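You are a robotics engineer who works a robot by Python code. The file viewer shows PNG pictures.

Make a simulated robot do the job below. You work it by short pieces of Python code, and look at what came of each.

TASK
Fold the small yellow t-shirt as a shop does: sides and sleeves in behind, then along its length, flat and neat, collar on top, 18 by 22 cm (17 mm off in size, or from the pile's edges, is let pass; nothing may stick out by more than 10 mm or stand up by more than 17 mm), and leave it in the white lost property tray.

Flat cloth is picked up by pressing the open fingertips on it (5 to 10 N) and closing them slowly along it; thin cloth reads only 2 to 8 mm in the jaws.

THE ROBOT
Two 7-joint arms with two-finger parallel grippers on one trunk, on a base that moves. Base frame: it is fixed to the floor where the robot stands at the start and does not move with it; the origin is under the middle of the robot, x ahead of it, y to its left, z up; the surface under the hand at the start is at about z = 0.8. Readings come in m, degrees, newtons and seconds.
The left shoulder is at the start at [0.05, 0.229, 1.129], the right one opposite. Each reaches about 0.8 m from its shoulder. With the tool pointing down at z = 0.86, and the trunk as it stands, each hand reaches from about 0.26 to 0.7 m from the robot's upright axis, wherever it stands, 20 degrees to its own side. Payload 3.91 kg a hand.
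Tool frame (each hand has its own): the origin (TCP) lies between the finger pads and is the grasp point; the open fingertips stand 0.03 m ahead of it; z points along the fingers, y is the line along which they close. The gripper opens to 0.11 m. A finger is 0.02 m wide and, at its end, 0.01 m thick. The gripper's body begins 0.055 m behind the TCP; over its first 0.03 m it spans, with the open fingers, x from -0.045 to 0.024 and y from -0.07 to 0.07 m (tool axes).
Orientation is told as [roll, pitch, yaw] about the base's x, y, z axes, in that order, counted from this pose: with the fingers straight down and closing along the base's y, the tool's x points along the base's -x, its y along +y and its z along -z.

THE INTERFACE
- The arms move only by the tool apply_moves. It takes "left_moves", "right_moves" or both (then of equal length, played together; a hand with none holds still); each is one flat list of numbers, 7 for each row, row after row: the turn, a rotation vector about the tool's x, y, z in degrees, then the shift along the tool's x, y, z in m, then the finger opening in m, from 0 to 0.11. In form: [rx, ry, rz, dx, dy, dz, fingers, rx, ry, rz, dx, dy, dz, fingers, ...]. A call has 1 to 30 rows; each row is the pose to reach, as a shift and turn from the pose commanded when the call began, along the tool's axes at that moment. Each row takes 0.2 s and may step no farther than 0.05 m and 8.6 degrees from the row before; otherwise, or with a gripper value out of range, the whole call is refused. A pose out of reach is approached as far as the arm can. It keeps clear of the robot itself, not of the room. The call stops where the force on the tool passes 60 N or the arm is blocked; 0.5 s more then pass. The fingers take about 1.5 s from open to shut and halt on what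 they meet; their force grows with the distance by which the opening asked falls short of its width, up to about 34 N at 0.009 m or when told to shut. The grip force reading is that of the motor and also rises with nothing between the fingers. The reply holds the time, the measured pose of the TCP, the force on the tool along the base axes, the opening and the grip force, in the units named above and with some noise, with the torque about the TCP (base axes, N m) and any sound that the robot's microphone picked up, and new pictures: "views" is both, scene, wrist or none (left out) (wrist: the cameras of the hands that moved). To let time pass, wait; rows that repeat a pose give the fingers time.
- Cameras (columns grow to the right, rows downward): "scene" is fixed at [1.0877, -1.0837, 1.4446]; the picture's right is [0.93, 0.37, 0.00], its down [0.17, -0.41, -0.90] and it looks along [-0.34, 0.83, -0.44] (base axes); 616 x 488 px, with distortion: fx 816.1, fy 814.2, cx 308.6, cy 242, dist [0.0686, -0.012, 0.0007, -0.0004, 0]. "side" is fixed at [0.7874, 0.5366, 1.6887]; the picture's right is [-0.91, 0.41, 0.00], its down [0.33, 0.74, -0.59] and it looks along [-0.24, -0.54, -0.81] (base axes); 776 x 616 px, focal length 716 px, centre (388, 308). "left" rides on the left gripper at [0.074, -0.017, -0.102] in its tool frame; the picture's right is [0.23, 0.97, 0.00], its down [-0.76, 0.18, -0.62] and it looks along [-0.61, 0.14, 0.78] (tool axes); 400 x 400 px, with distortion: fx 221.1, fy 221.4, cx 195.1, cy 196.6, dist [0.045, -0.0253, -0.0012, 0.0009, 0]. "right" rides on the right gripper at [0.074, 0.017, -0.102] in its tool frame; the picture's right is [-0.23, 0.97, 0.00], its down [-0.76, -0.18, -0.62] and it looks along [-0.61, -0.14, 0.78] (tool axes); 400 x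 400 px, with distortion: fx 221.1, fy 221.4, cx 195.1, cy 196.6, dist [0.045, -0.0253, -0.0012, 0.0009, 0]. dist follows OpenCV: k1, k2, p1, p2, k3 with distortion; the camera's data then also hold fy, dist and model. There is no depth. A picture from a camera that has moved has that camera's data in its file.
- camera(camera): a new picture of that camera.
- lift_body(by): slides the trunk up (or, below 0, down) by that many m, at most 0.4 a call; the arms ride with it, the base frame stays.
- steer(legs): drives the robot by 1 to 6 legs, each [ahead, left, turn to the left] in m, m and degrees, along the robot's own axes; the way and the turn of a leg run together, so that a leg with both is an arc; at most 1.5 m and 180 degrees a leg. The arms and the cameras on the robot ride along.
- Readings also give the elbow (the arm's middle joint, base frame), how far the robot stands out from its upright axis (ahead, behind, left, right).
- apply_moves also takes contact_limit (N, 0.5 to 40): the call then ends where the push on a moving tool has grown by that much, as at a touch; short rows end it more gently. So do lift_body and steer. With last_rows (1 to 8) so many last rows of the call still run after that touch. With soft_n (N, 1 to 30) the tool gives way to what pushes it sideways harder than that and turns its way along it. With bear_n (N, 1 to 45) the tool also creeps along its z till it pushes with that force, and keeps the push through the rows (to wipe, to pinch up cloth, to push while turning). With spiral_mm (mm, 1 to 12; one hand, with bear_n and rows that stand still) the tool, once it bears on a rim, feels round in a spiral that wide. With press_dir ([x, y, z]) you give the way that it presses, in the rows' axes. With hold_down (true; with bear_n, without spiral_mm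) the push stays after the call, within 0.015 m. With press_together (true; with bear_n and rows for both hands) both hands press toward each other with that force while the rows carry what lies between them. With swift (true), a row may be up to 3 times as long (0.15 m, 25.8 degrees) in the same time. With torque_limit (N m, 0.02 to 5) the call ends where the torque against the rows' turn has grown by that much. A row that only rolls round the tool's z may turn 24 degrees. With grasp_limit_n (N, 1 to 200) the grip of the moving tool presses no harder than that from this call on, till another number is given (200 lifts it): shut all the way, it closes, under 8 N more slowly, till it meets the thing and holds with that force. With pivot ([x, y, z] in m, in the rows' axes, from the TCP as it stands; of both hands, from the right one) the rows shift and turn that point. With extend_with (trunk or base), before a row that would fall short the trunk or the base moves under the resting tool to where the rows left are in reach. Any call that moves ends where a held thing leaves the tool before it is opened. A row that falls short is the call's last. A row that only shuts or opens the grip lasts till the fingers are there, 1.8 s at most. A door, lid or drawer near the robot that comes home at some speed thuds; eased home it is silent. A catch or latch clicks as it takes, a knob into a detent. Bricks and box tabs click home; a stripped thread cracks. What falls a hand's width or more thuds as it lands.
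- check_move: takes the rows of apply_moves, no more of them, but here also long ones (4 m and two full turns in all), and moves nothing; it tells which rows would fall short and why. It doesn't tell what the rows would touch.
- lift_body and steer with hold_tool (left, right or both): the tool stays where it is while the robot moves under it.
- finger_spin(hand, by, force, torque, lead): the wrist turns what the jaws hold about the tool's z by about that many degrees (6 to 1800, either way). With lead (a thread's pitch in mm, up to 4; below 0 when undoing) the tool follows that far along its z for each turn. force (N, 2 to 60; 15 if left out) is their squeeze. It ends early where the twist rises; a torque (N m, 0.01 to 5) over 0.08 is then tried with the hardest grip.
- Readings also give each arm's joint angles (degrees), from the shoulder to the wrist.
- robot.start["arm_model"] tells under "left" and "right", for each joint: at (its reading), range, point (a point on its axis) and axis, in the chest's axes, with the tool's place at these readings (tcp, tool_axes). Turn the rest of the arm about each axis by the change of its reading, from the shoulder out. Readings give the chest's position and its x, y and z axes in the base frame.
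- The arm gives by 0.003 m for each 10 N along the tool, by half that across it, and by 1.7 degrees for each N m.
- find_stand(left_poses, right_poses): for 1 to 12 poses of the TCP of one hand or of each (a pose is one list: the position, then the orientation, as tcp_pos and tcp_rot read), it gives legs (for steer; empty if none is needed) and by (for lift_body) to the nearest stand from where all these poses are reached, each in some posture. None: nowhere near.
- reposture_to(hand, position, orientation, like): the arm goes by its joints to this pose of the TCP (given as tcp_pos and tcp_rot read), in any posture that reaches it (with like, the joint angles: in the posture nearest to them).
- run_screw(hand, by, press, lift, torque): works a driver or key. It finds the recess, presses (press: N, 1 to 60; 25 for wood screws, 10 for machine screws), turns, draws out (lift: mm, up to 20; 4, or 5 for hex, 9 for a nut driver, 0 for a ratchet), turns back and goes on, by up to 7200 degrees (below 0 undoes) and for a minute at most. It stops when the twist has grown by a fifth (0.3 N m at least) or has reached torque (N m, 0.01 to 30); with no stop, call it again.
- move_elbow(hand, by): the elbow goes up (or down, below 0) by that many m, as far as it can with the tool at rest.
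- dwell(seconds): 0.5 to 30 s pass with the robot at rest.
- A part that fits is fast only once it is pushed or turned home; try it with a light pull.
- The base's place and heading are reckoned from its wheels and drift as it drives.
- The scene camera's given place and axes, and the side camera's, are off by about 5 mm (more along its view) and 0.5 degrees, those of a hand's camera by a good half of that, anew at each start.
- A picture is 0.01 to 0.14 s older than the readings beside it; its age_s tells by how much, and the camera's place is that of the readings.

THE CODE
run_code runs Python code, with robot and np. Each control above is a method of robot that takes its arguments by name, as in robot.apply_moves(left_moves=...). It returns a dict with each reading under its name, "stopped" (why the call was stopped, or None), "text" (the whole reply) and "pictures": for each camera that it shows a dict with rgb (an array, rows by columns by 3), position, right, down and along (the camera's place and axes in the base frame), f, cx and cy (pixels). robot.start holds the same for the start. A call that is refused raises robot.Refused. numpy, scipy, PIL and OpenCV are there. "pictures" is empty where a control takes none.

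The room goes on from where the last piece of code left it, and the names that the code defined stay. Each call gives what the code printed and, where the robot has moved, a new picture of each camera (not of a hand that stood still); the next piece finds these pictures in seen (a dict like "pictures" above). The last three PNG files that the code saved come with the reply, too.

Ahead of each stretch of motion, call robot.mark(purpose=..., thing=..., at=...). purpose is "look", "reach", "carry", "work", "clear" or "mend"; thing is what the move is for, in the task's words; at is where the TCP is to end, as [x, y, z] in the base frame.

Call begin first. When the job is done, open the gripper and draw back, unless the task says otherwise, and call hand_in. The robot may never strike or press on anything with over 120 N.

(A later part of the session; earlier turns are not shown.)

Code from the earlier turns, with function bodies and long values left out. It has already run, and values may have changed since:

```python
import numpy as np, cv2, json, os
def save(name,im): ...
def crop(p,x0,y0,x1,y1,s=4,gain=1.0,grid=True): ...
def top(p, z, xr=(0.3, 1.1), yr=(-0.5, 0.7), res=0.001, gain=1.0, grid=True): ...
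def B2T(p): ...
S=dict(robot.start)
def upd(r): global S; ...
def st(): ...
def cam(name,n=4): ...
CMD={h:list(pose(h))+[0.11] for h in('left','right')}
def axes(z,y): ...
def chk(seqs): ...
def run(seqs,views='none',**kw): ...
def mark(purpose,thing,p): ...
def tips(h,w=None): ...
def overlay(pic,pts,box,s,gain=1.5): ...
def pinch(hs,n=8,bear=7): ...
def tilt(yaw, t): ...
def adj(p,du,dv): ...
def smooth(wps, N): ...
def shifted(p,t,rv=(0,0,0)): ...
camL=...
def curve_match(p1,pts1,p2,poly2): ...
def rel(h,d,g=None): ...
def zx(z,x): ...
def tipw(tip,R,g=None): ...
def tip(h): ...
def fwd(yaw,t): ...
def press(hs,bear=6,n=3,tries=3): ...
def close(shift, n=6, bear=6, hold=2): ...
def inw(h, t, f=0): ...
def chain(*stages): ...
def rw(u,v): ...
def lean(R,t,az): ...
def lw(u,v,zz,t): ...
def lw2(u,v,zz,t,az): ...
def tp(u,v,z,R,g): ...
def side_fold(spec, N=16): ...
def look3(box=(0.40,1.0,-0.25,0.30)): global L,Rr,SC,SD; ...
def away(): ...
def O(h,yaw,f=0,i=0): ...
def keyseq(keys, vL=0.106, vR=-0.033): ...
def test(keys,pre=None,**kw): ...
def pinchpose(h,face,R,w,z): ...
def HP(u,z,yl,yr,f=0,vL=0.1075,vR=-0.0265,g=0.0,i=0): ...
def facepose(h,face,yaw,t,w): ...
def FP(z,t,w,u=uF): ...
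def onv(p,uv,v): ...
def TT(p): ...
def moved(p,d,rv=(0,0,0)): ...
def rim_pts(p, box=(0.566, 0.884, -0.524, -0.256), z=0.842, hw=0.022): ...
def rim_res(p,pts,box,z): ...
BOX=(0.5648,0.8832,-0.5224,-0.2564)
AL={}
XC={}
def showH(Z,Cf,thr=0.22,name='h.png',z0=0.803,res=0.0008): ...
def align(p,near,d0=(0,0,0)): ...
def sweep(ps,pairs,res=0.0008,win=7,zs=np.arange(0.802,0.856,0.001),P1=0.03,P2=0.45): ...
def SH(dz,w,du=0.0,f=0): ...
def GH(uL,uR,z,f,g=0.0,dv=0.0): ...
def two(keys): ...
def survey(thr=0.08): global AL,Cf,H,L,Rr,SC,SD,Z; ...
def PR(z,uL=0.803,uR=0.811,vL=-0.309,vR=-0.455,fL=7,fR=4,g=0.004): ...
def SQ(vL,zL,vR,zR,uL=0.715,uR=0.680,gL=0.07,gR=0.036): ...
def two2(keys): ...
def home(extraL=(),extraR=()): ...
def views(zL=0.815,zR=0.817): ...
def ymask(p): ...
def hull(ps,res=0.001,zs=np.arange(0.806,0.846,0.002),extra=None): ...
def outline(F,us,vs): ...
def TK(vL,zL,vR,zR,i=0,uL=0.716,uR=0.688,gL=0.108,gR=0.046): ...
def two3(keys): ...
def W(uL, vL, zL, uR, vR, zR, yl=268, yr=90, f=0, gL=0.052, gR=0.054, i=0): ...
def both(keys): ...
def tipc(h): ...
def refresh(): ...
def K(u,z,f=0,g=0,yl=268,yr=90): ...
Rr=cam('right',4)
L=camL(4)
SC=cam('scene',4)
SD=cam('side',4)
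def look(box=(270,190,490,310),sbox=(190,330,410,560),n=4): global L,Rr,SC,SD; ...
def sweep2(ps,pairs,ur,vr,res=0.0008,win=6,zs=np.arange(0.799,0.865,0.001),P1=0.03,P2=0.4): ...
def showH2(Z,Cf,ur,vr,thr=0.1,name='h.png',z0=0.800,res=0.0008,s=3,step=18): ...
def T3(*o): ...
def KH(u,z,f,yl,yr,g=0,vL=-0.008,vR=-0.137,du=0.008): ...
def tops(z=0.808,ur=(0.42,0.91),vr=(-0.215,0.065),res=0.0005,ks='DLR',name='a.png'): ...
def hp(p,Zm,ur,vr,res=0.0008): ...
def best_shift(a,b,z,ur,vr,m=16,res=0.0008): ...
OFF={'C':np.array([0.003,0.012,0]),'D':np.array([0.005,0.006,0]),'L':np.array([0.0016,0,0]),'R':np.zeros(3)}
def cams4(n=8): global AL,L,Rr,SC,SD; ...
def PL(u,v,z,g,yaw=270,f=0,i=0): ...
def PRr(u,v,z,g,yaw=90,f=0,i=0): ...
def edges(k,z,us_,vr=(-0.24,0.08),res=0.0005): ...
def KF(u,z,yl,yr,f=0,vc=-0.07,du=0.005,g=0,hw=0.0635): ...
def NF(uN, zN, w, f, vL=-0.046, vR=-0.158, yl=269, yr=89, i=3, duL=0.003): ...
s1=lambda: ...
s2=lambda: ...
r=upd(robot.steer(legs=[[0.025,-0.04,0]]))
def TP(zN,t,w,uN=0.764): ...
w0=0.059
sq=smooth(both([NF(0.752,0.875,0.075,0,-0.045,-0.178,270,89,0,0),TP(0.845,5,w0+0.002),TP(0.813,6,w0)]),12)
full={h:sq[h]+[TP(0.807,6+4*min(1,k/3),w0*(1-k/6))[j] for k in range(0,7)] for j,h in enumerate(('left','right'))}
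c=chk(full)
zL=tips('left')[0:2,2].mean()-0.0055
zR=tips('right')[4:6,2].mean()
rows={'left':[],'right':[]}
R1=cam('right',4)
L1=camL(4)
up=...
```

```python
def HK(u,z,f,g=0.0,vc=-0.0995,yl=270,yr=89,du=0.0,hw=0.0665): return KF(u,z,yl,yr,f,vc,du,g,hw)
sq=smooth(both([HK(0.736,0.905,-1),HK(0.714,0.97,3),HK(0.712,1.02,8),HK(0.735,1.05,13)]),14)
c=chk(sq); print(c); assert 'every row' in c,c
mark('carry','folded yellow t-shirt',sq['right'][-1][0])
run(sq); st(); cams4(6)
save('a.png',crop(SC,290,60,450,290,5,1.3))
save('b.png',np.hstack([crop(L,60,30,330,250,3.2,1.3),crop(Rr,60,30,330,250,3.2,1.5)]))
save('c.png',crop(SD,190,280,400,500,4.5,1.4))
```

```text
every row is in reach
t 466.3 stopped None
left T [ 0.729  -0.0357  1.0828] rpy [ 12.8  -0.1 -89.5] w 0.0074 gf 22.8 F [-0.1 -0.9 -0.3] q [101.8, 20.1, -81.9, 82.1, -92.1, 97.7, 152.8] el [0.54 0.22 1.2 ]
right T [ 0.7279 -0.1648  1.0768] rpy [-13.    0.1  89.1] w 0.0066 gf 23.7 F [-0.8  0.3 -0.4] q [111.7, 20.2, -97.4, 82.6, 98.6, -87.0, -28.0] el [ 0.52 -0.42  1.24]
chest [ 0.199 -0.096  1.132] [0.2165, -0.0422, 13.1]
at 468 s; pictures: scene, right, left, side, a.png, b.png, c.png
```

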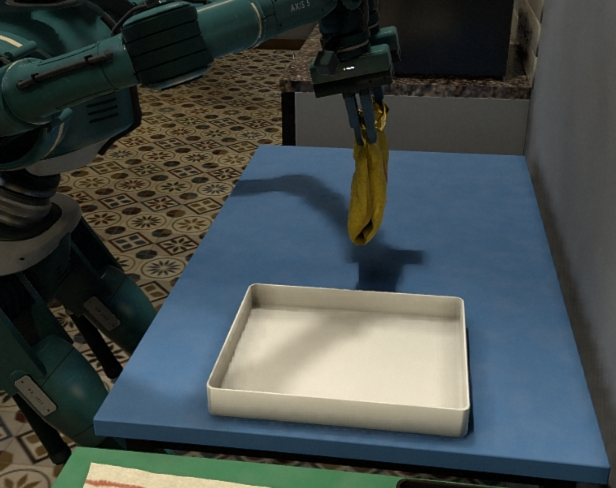

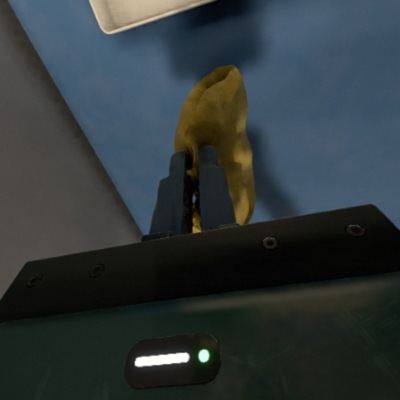

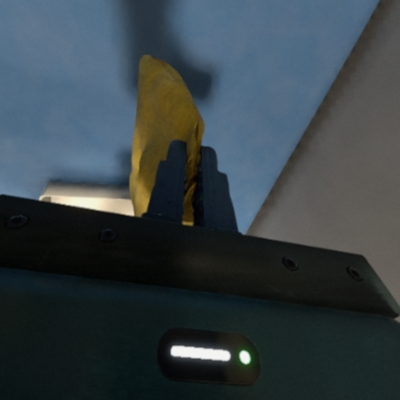

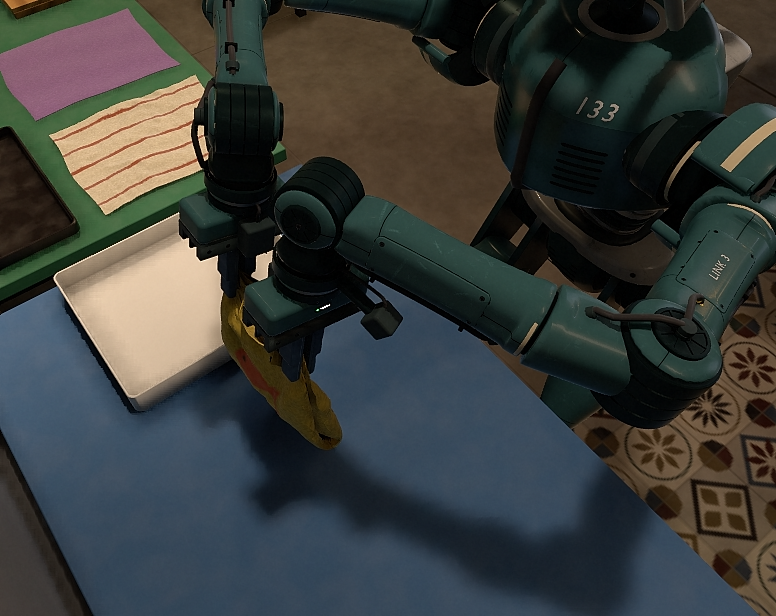

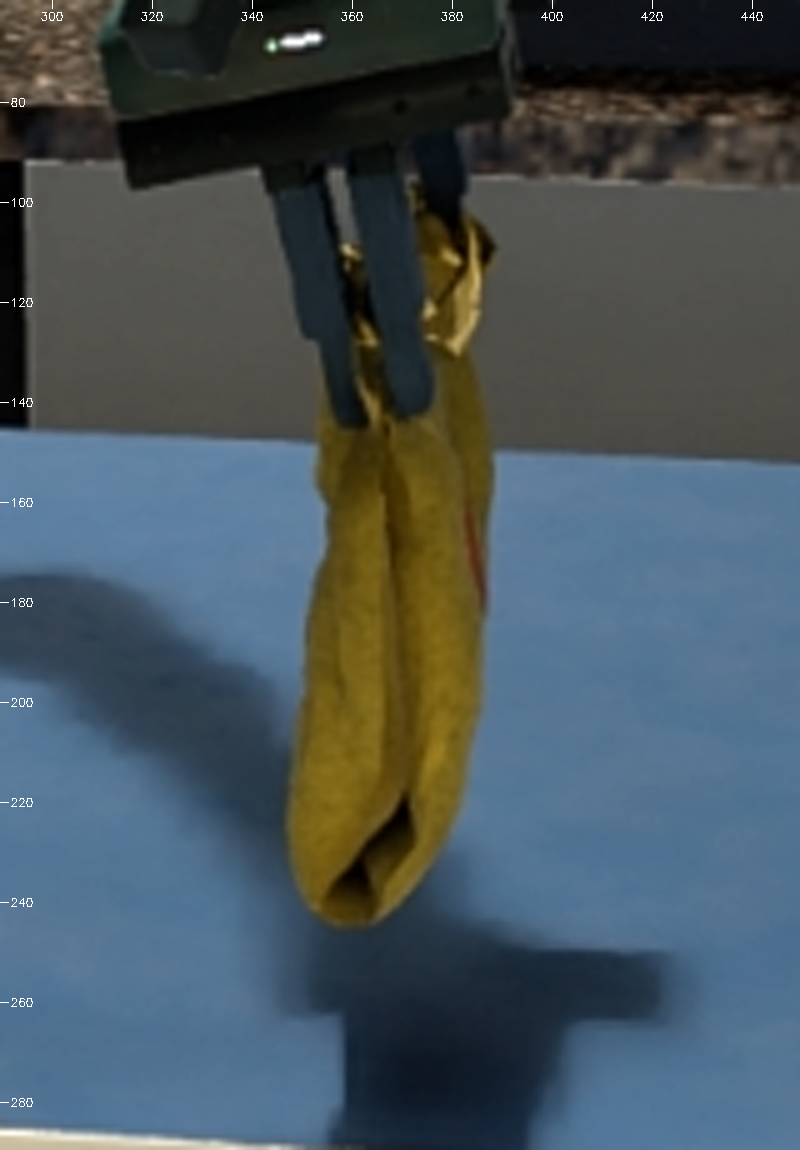

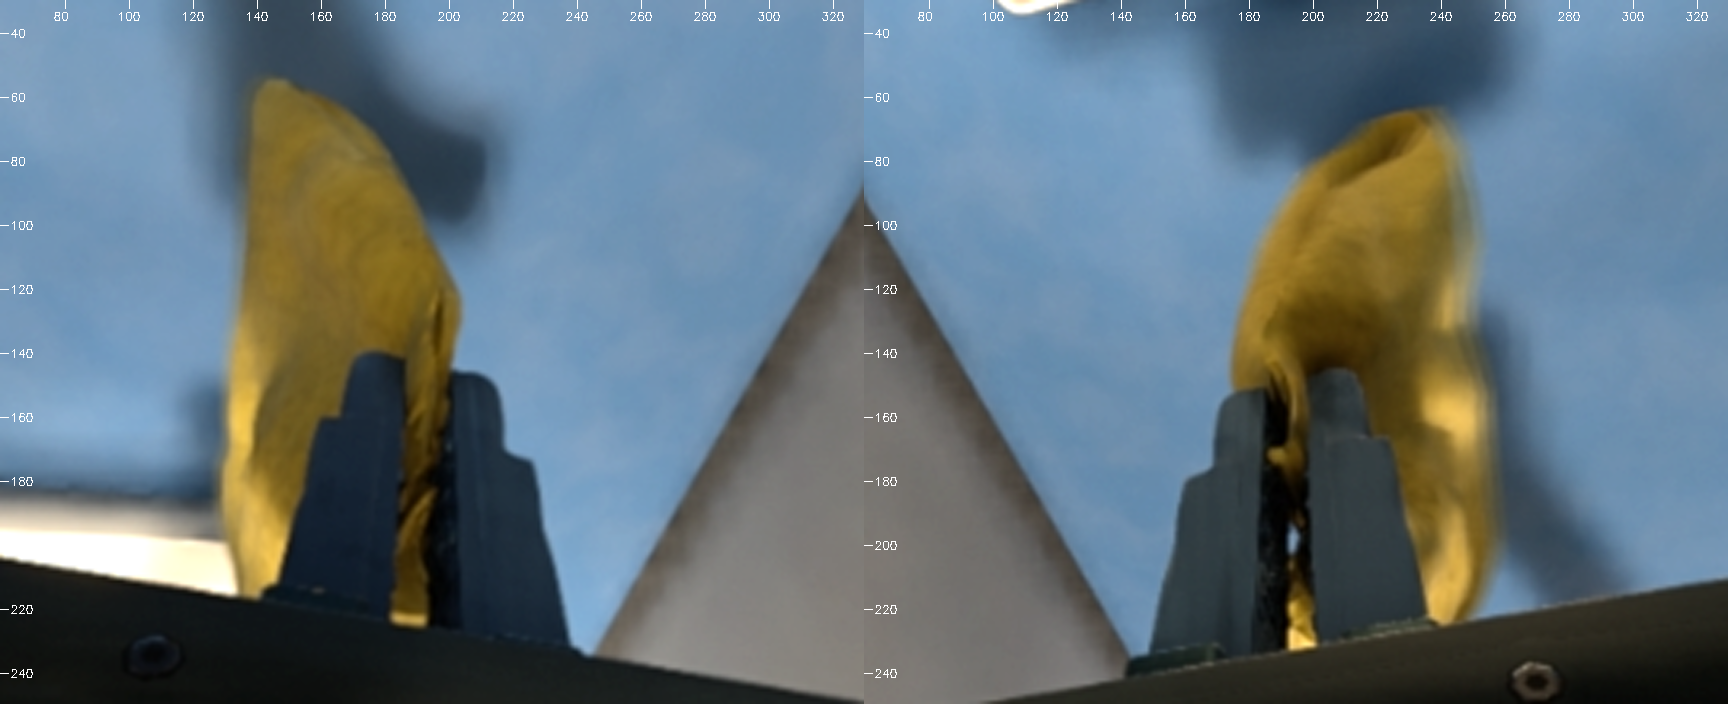

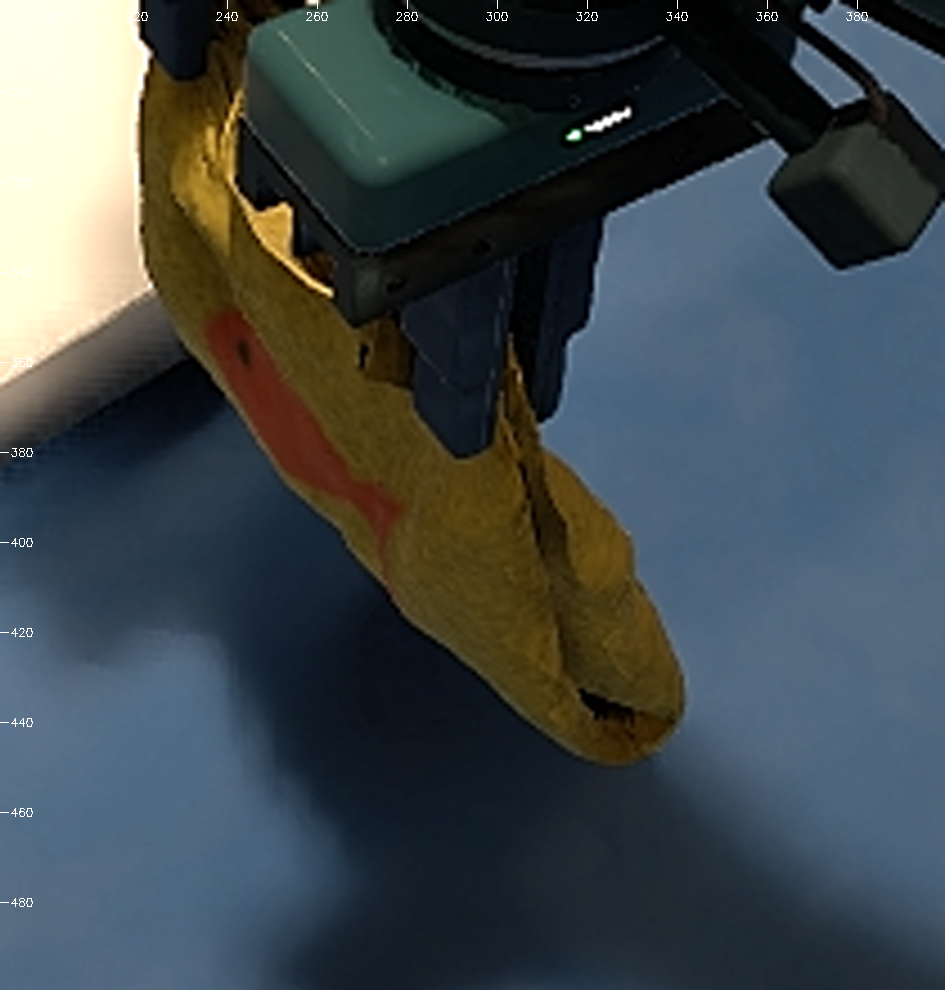

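```python
mark('carry','folded yellow t-shirt to the white lost property tray',CMD['right'][0]+[-0.035,-0.245,0])
r=upd(robot.steer(legs=[[-0.035,-0.245,0]])); print(r['stopped']); refresh(); st()
Rr=cam('right',6); L=camL(6); SC=cam('scene',6); SD=cam('side',6)
a=np.array(top(L,0.842,(0.50,0.92),(-0.56,-0.20),0.0006,1.0)); b=np.array(top(Rr,0.842,(0.50,0.92),(-0.56,-0.20),0.0006,1.0))
save('a.png',np.hstack([a,b]))
print(BOX,XC)
for k,p in (('L',L),('R',Rr)):
    try: q,x,n=align(p,True,XC[k][:3]); print(k,x.round(4),n)
    except Exception as e: print(k,e)
```

```text
None
t 470.8 stopped None
left T [ 0.69   -0.2804  1.0823] rpy [ 13.   -0.1 -89.4] w 0.0074 gf 23.3 F [-0.2 -0.7 -0.2] q [101.7, 20.3, -81.9, 82.5, -92.2, 97.5, 152.8] el [ 0.5  -0.03  1.19]
right T [ 0.6897 -0.41    1.0764] rpy [-13.    0.1  89.4] w 0.0066 gf 24.1 F [-0.6  0.4 -0.5] q [111.7, 20.3, -97.4, 82.7, 98.6, -87.0, -28.0] el [ 0.49 -0.66  1.24]
chest [ 0.161 -0.344  1.132] [0.2387, -0.2966, 13.5]
(0.5648, 0.8832, -0.5224, -0.2564) {'L': array([ 9.92287294e-04,  2.62879919e-03, -7.39244339e-03,  1.92033543e-03,
        2.32422534e-05,  3.86959054e-03]), 'R': array([-1.62086521e-05,  3.82044375e-05, -3.19446007e-04, -1.68035052e-05,
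       -5.80328510e-04,  3.95871065e-04]), 'C': array([ 0.00907908, -0.00887976,  0.00416488, -0.00230146,  0.00245398,
       -0.00305005]), 'D': array([ 0.00205545, -0.0135118 ,  0.00261476,  0.00784995, -0.00066091,
        0.00238832])}
L [-0.004   0.0004 -0.006   0.0088 -0.0066  0.0082] 52
R [-0.0031 -0.0024  0.0021  0.0015  0.0003  0.0021] 33
at 471 s; pictures: scene, right, left, side, a.png
```

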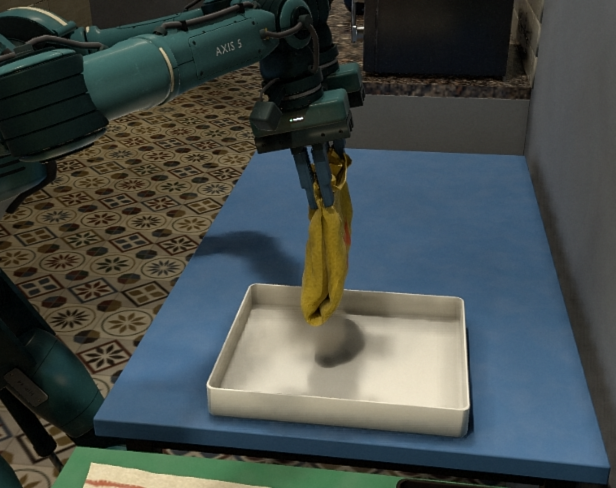

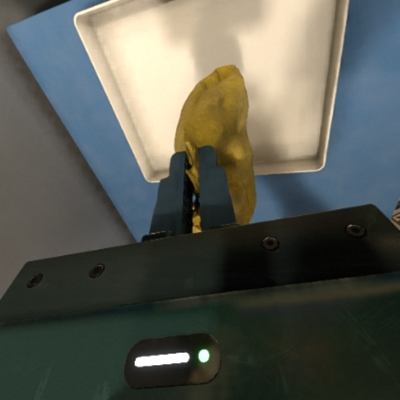

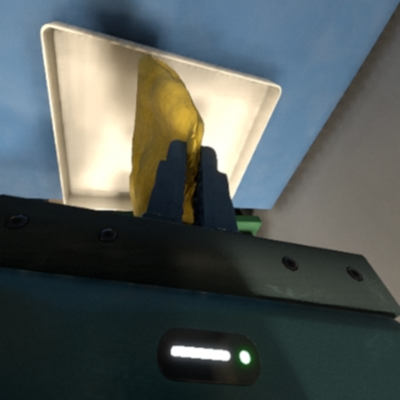

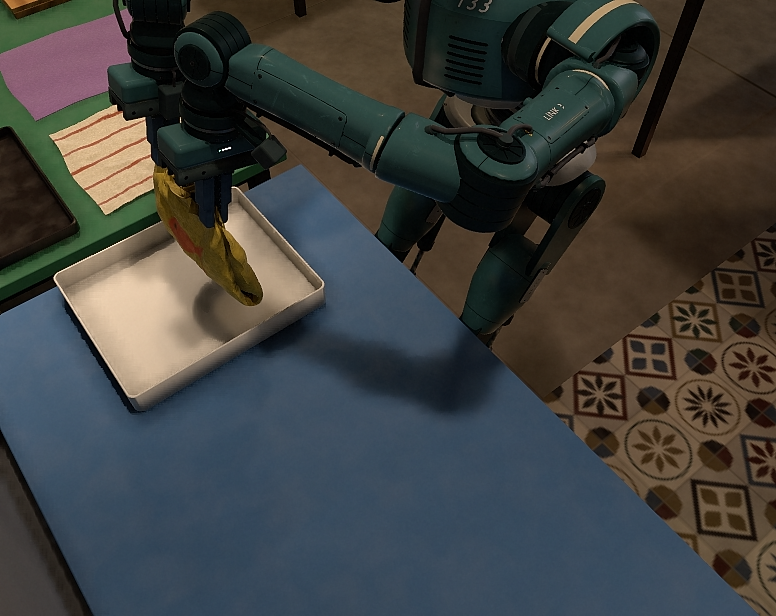

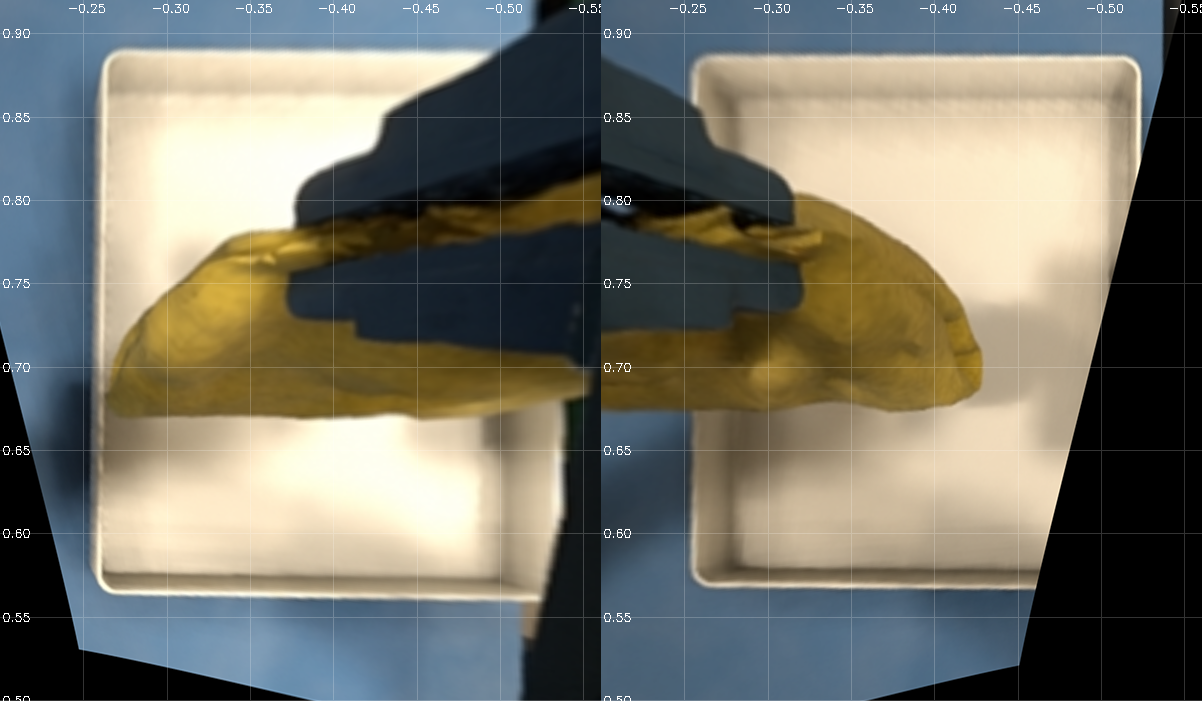

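```python
TOFF=np.array([0.003,0.0015,0])   # present reckoning minus tray frame
def camsT(n=8):
    global L,Rr,SC,SD,AL
    Rr=cam('right',n); L=camL(n); SC=cam('scene',n); SD=cam('side',n)
    AL={'C':moved(SC,XC['C'][:3]+TOFF,XC['C'][3:]),'D':moved(SD,XC['D'][:3]+TOFF,XC['D'][3:]),'R':Rr,'L':moved(L,XC['L'][:3])}
camsT()
save('a.png',np.hstack([crop(SC,280,140,380,340,4.5,1.3)[:900],crop(SD,140,140,290,320,5,1.3)[:900]]))
X=T3(('C',(316,325)),('R',(234,65)))
X=T3(('D',(254,305)),('L',(146,55)))
print(tipc('left'),tipc('right'))
```

```text
[ 0.6872 -0.4325  0.8862] [[[-4.4, 0.7]], [[-4.9, 2.7]]]
[ 0.6798 -0.257   0.8815] [[[2.9, -0.0]], [[3.1, 3.1]]]
[ 0.69678461 -0.28037067  1.05306894] [ 0.69646888 -0.41007693  1.04716894]
at 471 s; pictures: a.png
```

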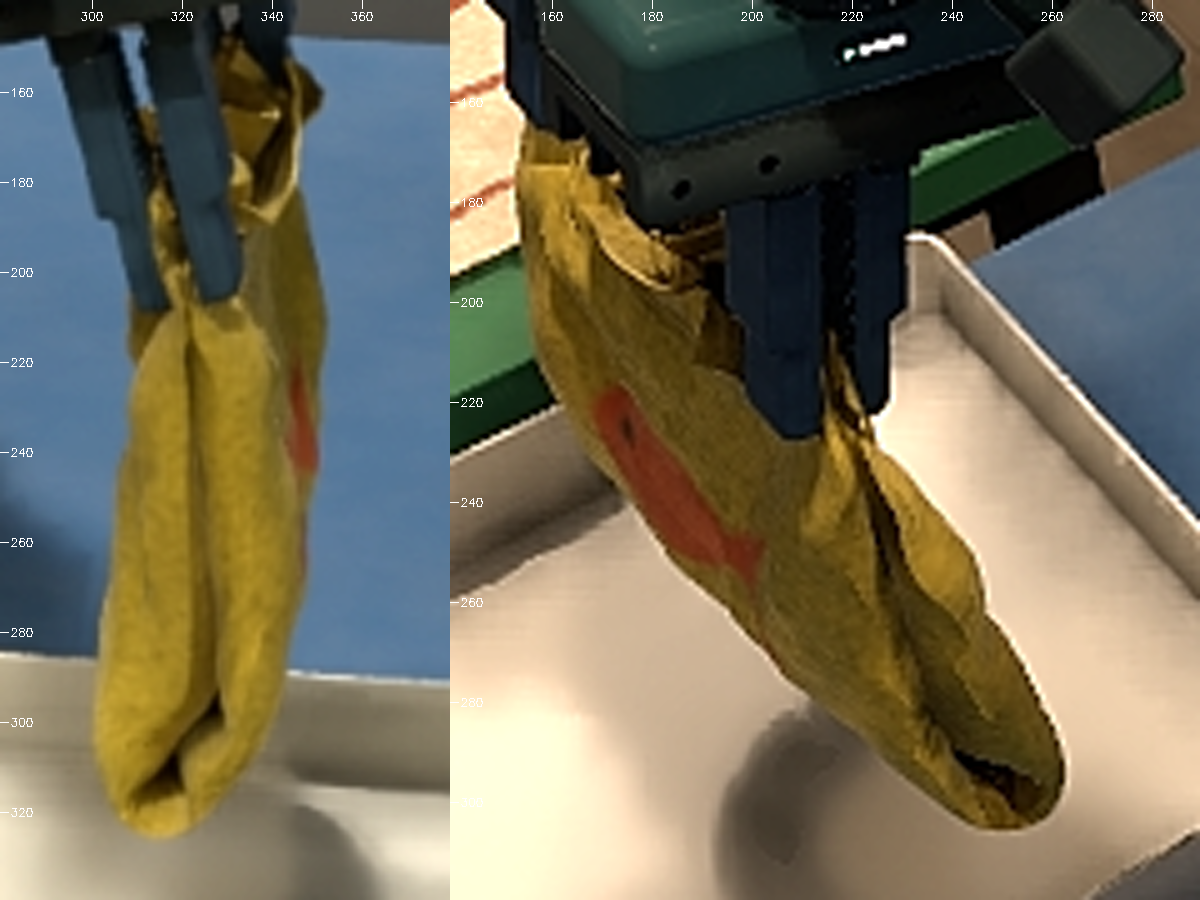

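```python
def TK2(u,z,f,g=0.0,vc=-0.3875,yl=270.5,yr=89.4,du=0.0,hw=0.0667): return KF(u,z,yl,yr,f,vc,du,g,hw)
lay1=[TK2(0.745,1.046,17,vc=-0.374),TK2(0.812,1.022,25),TK2(0.838,0.992,28)]
lay2=[TK2(0.815,0.972,28),TK2(0.77,0.956,28),TK2(0.72,0.924,28),TK2(0.685,0.882,28),TK2(0.665,0.848,28),TK2(0.654,0.828,28)]
sq=chain(lambda:smooth(both(lay1),12),lambda:smooth(both(lay2),18)); c=chk(sq); print(c[:600]); assert 'every row' in c
mark('carry','folded yellow t-shirt into the white lost property tray',sq['right'][-1][0])
run(sq); st(); camsT(6)
save('a.png',crop(SC,220,260,460,430,4.6,1.1)); save('b.png',crop(SD,60,180,320,400,4.4,1.3))
save('c.png',np.hstack([crop(L,60,0,400,260,2.5,1.1),crop(Rr,0,0,340,260,2.5,1.2)]))
```

```text
every row is in reach
t 477.4 stopped None
left T [ 0.6396 -0.3245  0.8598] rpy [ 28.2  -0.3 -89.3] w 0.0074 gf 22.2 F [-0.2 -0.8  0.5] q [68.4, 19.8, -85.1, 103.0, -138.3, 88.1, 173.0] el [ 0.49 -0.03  1.02]
right T [ 0.6403 -0.455   0.8546] rpy [-28.   -0.2  89.7] w 0.0066 gf 24.3 F [-0.4  0.3  0.1] q [92.9, 32.2, -114.4, 111.3, 53.3, -65.7, 2.2] el [ 0.48 -0.72  1.14]
chest [ 0.161 -0.344  1.132] [0.2388, -0.2968, 13.5]
at 477 s; pictures: scene, right, left, side, a.png, b.png, c.png
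```

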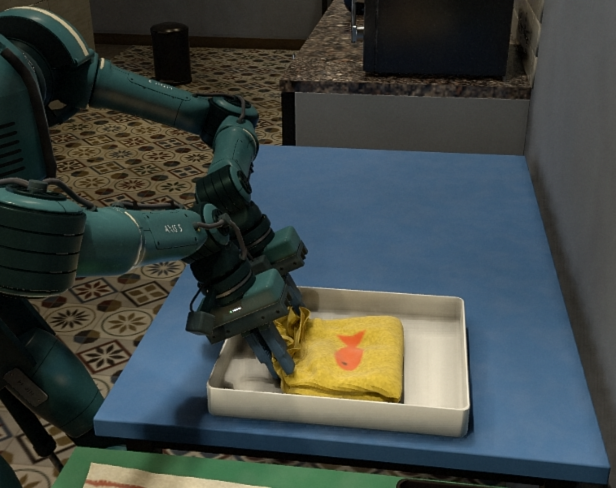

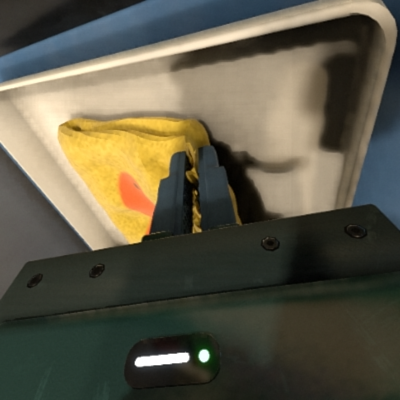

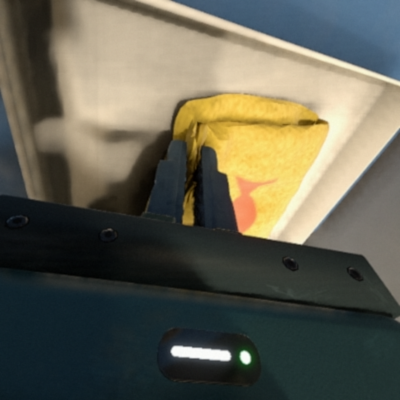

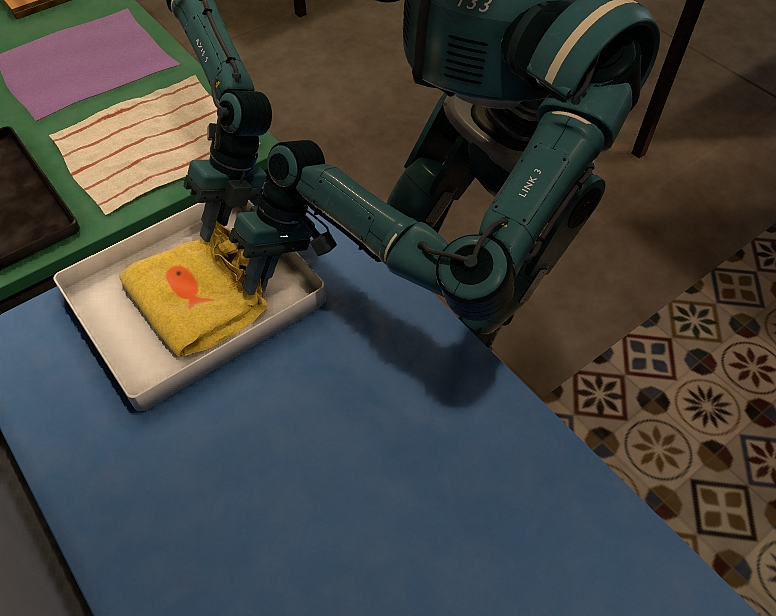

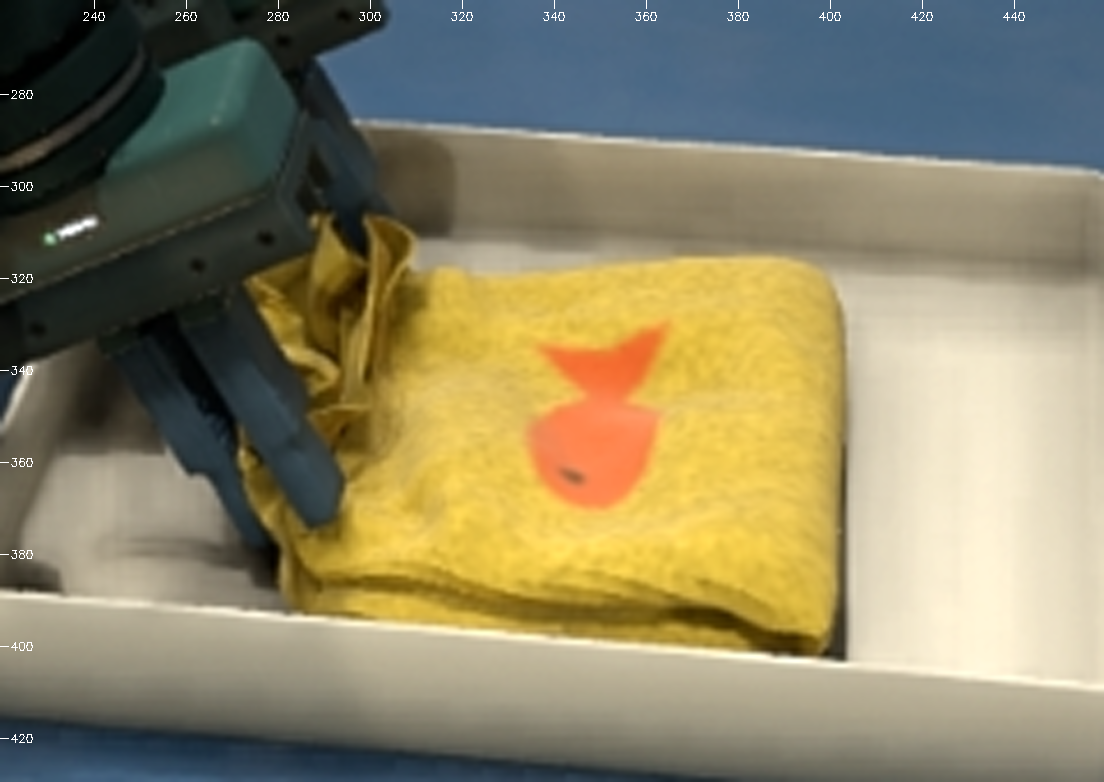

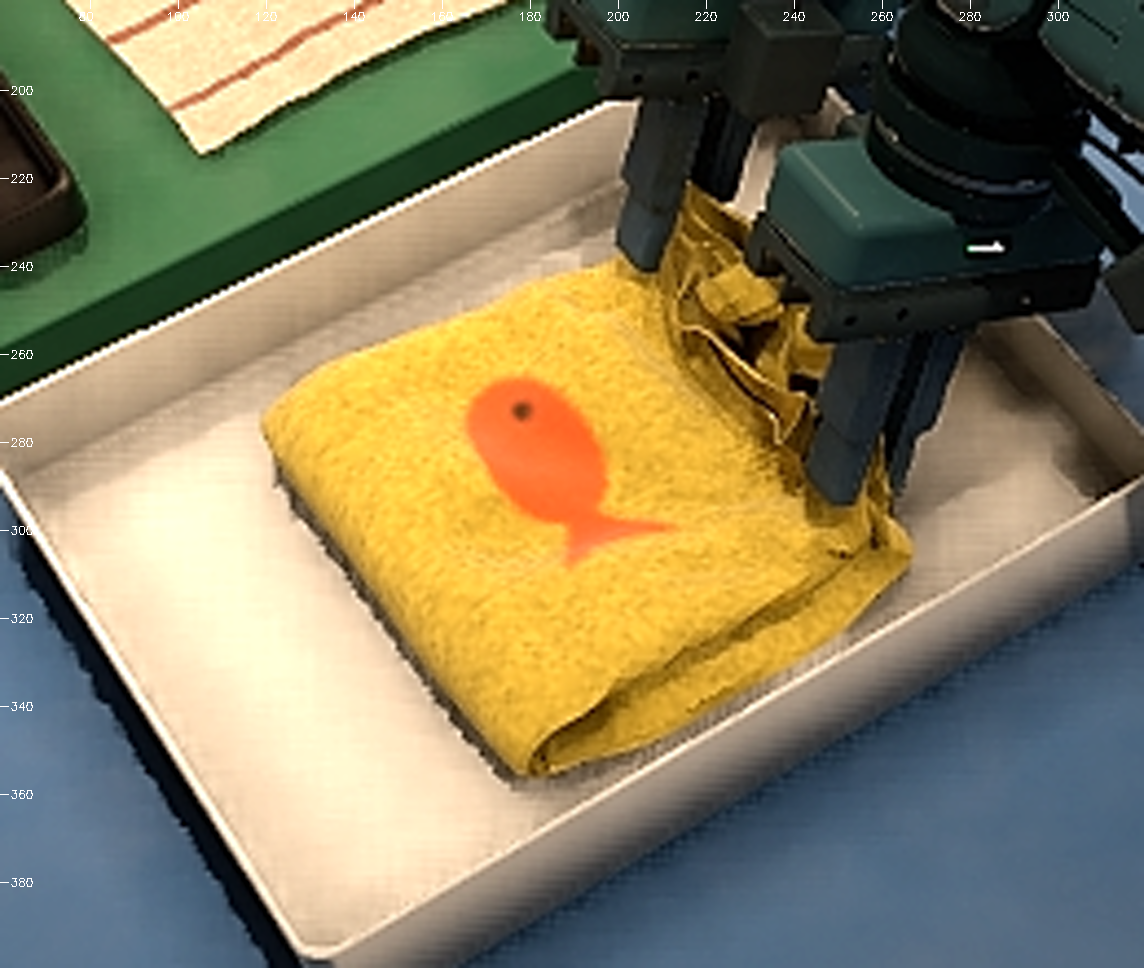

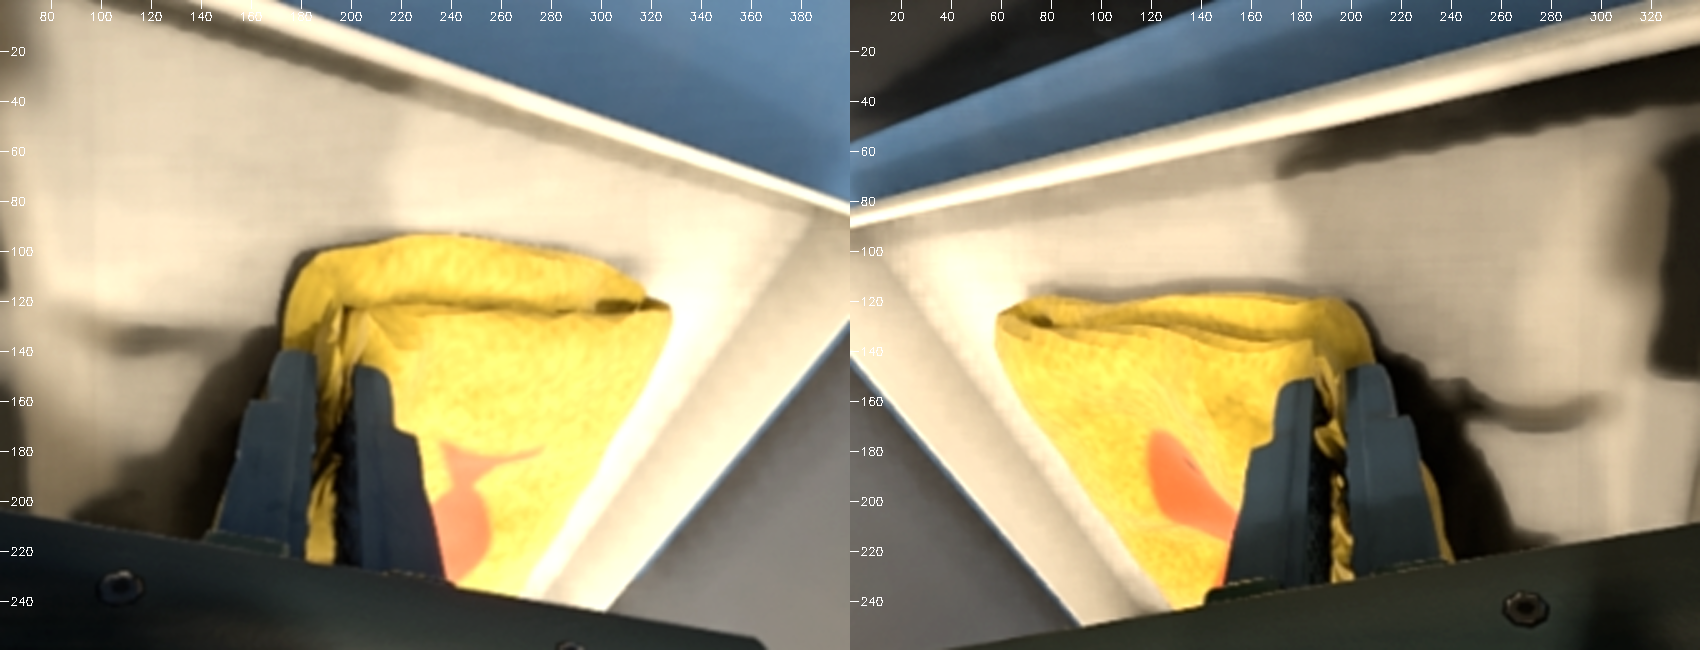

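```python
camsT(10)
tops(0.810,(0.60,0.84),(-0.51,-0.265),0.0004,'DLR','a.png')
tops(0.828,(0.60,0.84),(-0.51,-0.265),0.0004,'DCR','b.png')
us_=np.arange(0.66,0.81,0.02)
for k in 'LRD':
    for z in (0.810,0.828): print(k,z,edges(k,z,us_,(-0.51,-0.268)))
print(AL['L']['position'],AL['R']['position'])
```

```text
L 0.81 [(0.66, -0.292, -0.324, 0.032), (0.68, -0.287, -0.416, 0.129), (0.7, -0.286, -0.352, 0.067), (0.72, -0.287, -0.374, 0.088), (0.74, -0.287, -0.406, 0.119), (0.76, -0.288, -0.439, 0.151), (0.78, -0.292, -0.463, 0.171), (0.8, -0.3, -0.475, 0.176)]
L 0.828 [(0.66, -0.284, -0.378, 0.094), (0.68, -0.282, -0.335, 0.054), (0.7, -0.282, -0.357, 0.075), (0.72, -0.283, -0.389, 0.107), (0.74, -0.285, -0.422, 0.137), (0.76, -0.289, -0.439, 0.15), (0.78, -0.295, -0.448, 0.153), (0.8, -0.359, -0.458, 0.1)]
R 0.81 [(0.66, -0.455, -0.478, 0.023), (0.68, -0.359, -0.48, 0.121), (0.7, -0.426, -0.481, 0.056), (0.72, -0.405, -0.481, 0.076), (0.74, -0.371, -0.48, 0.109), (0.76, -0.337, -0.481, 0.144), (0.78, -0.314, -0.483, 0.169), (0.8, -0.293, -0.481, 0.188)]
R 0.828 [(0.66, -0.423, -0.487, 0.064), (0.68, -0.374, -0.488, 0.115), (0.7, -0.422, -0.488, 0.066), (0.72, -0.389, -0.487, 0.098), (0.74, -0.355, -0.489, 0.134), (0.76, -0.336, -0.489, 0.154), (0.78, -0.319, -0.485, 0.167), (0.8, -0.309, -0.472, 0.163)]
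D 0.81 [(0.66, -0.29, -0.482, 0.192), (0.68, -0.285, -0.487, 0.202), (0.7, -0.282, -0.491, 0.209), (0.72, -0.283, -0.492, 0.209), (0.74, -0.283, -0.495, 0.213), (0.76, -0.283, -0.5, 0.217), (0.78, -0.29, -0.499, 0.209), (0.8, -0.299, -0.491, 0.193)]
D 0.828 [(0.66, -0.28, -0.454, 0.174), (0.68, -0.273, -0.469, 0.197), (0.7, -0.271, -0.474, 0.204), (0.72, -0.27, -0.474, 0.204), (0.74, -0.271, -0.478, 0.208), (0.76, -0.271, -0.482, 0.211), (0.78, -0.276, -0.484, 0.208), (0.8, -0.285, -0.477, 0.192)]
[ 0.57999791 -0.25448682  0.9356967 ] [ 0.57628976 -0.52841754  0.936     ]
at 477 s; pictures: a.png, b.png
```

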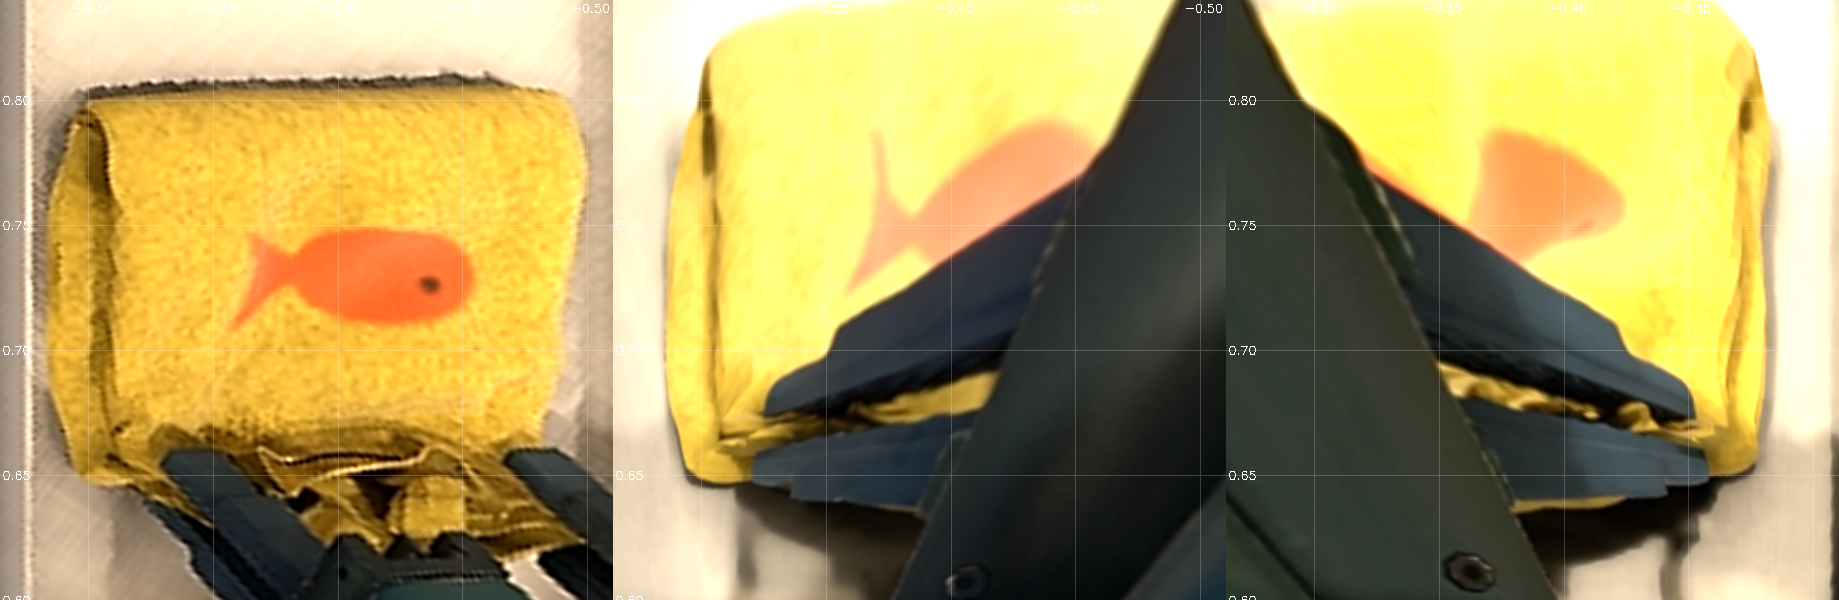

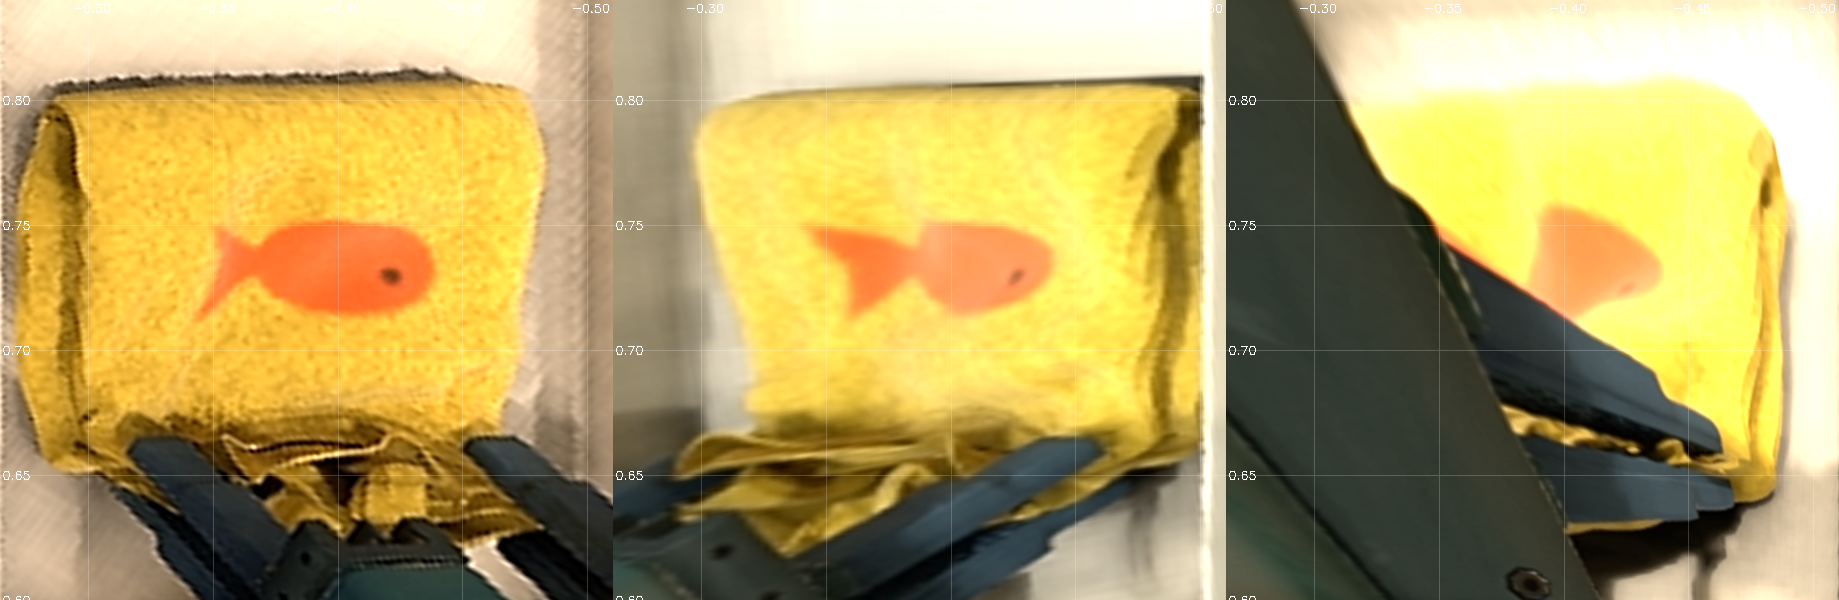

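```python
ks=[TK2(0.653,0.823,25,0.0),TK2(0.651,0.821,22,0.012),TK2(0.648,0.820,19,0.018),TK2(0.643,0.820,16,0.018,yl=269.5,yr=90),TK2(0.635,0.821,12,0.018,yl=268.5,yr=90.5),TK2(0.626,0.822,8,0.018,yl=267.5,yr=91),TK2(0.617,0.823,4,0.018,yl=266.5,yr=92),TK2(0.609,0.827,1,0.018,yl=265.5,yr=93),TK2(0.605,0.839,0,0.018,yl=264.5,yr=94)]
up=lambda: smooth({'left':[PL(0.603,-0.32,0.872,0.018,262,0),PL(0.59,-0.30,0.925,0.012,255,2),tp(0.578,-0.295,0.955,O('left',250,3),0.008)],
                   'right':[PRr(0.603,-0.455,0.872,0.018,96,0),PRr(0.59,-0.478,0.925,0.012,102,2),tp(0.578,-0.487,0.95,O('right',106,3),0.008)]},10)
sq=chain(lambda:both(ks),up); c=chk(sq); print(c[:600]); assert 'every row' in c
mark('clear','folded yellow t-shirt',sq['right'][-1][0])
run(sq); st(); survey(); views()
```

```text
every row is in reach
t 481.8 stopped None
left T [ 0.5765 -0.2954  0.9849] rpy [   2.7    0.8 -109.8] w 0.0086 gf 0.1 F [-0.1 -0.6  0.1] q [86.2, 24.3, -78.0, 105.8, -93.3, 100.4, 150.9] el [ 0.5  -0.01  1.12]
right T [ 0.5768 -0.4873  0.9802] rpy [ -2.9   0.8 105.8] w 0.0074 gf 0.1 F [-0.4  0.2 -0.5] q [107.3, 40.7, -103.3, 113.3, 98.4, -82.1, -35.2] el [ 0.45 -0.76  1.2 ]
chest [ 0.161 -0.344  1.132] [0.2388, -0.2968, 13.5]
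L [-0.0002  0.0004 -0.0103  0.0008  0.0034  0.0059] 32
R [-0.0023 -0.0023 -0.0001 -0.0003  0.0004  0.0013] 26
height pct [11. 19. 24. 30. 34. 44.]
at 482 s; pictures: scene, right, left, side, h.png, a.png, b.png
```

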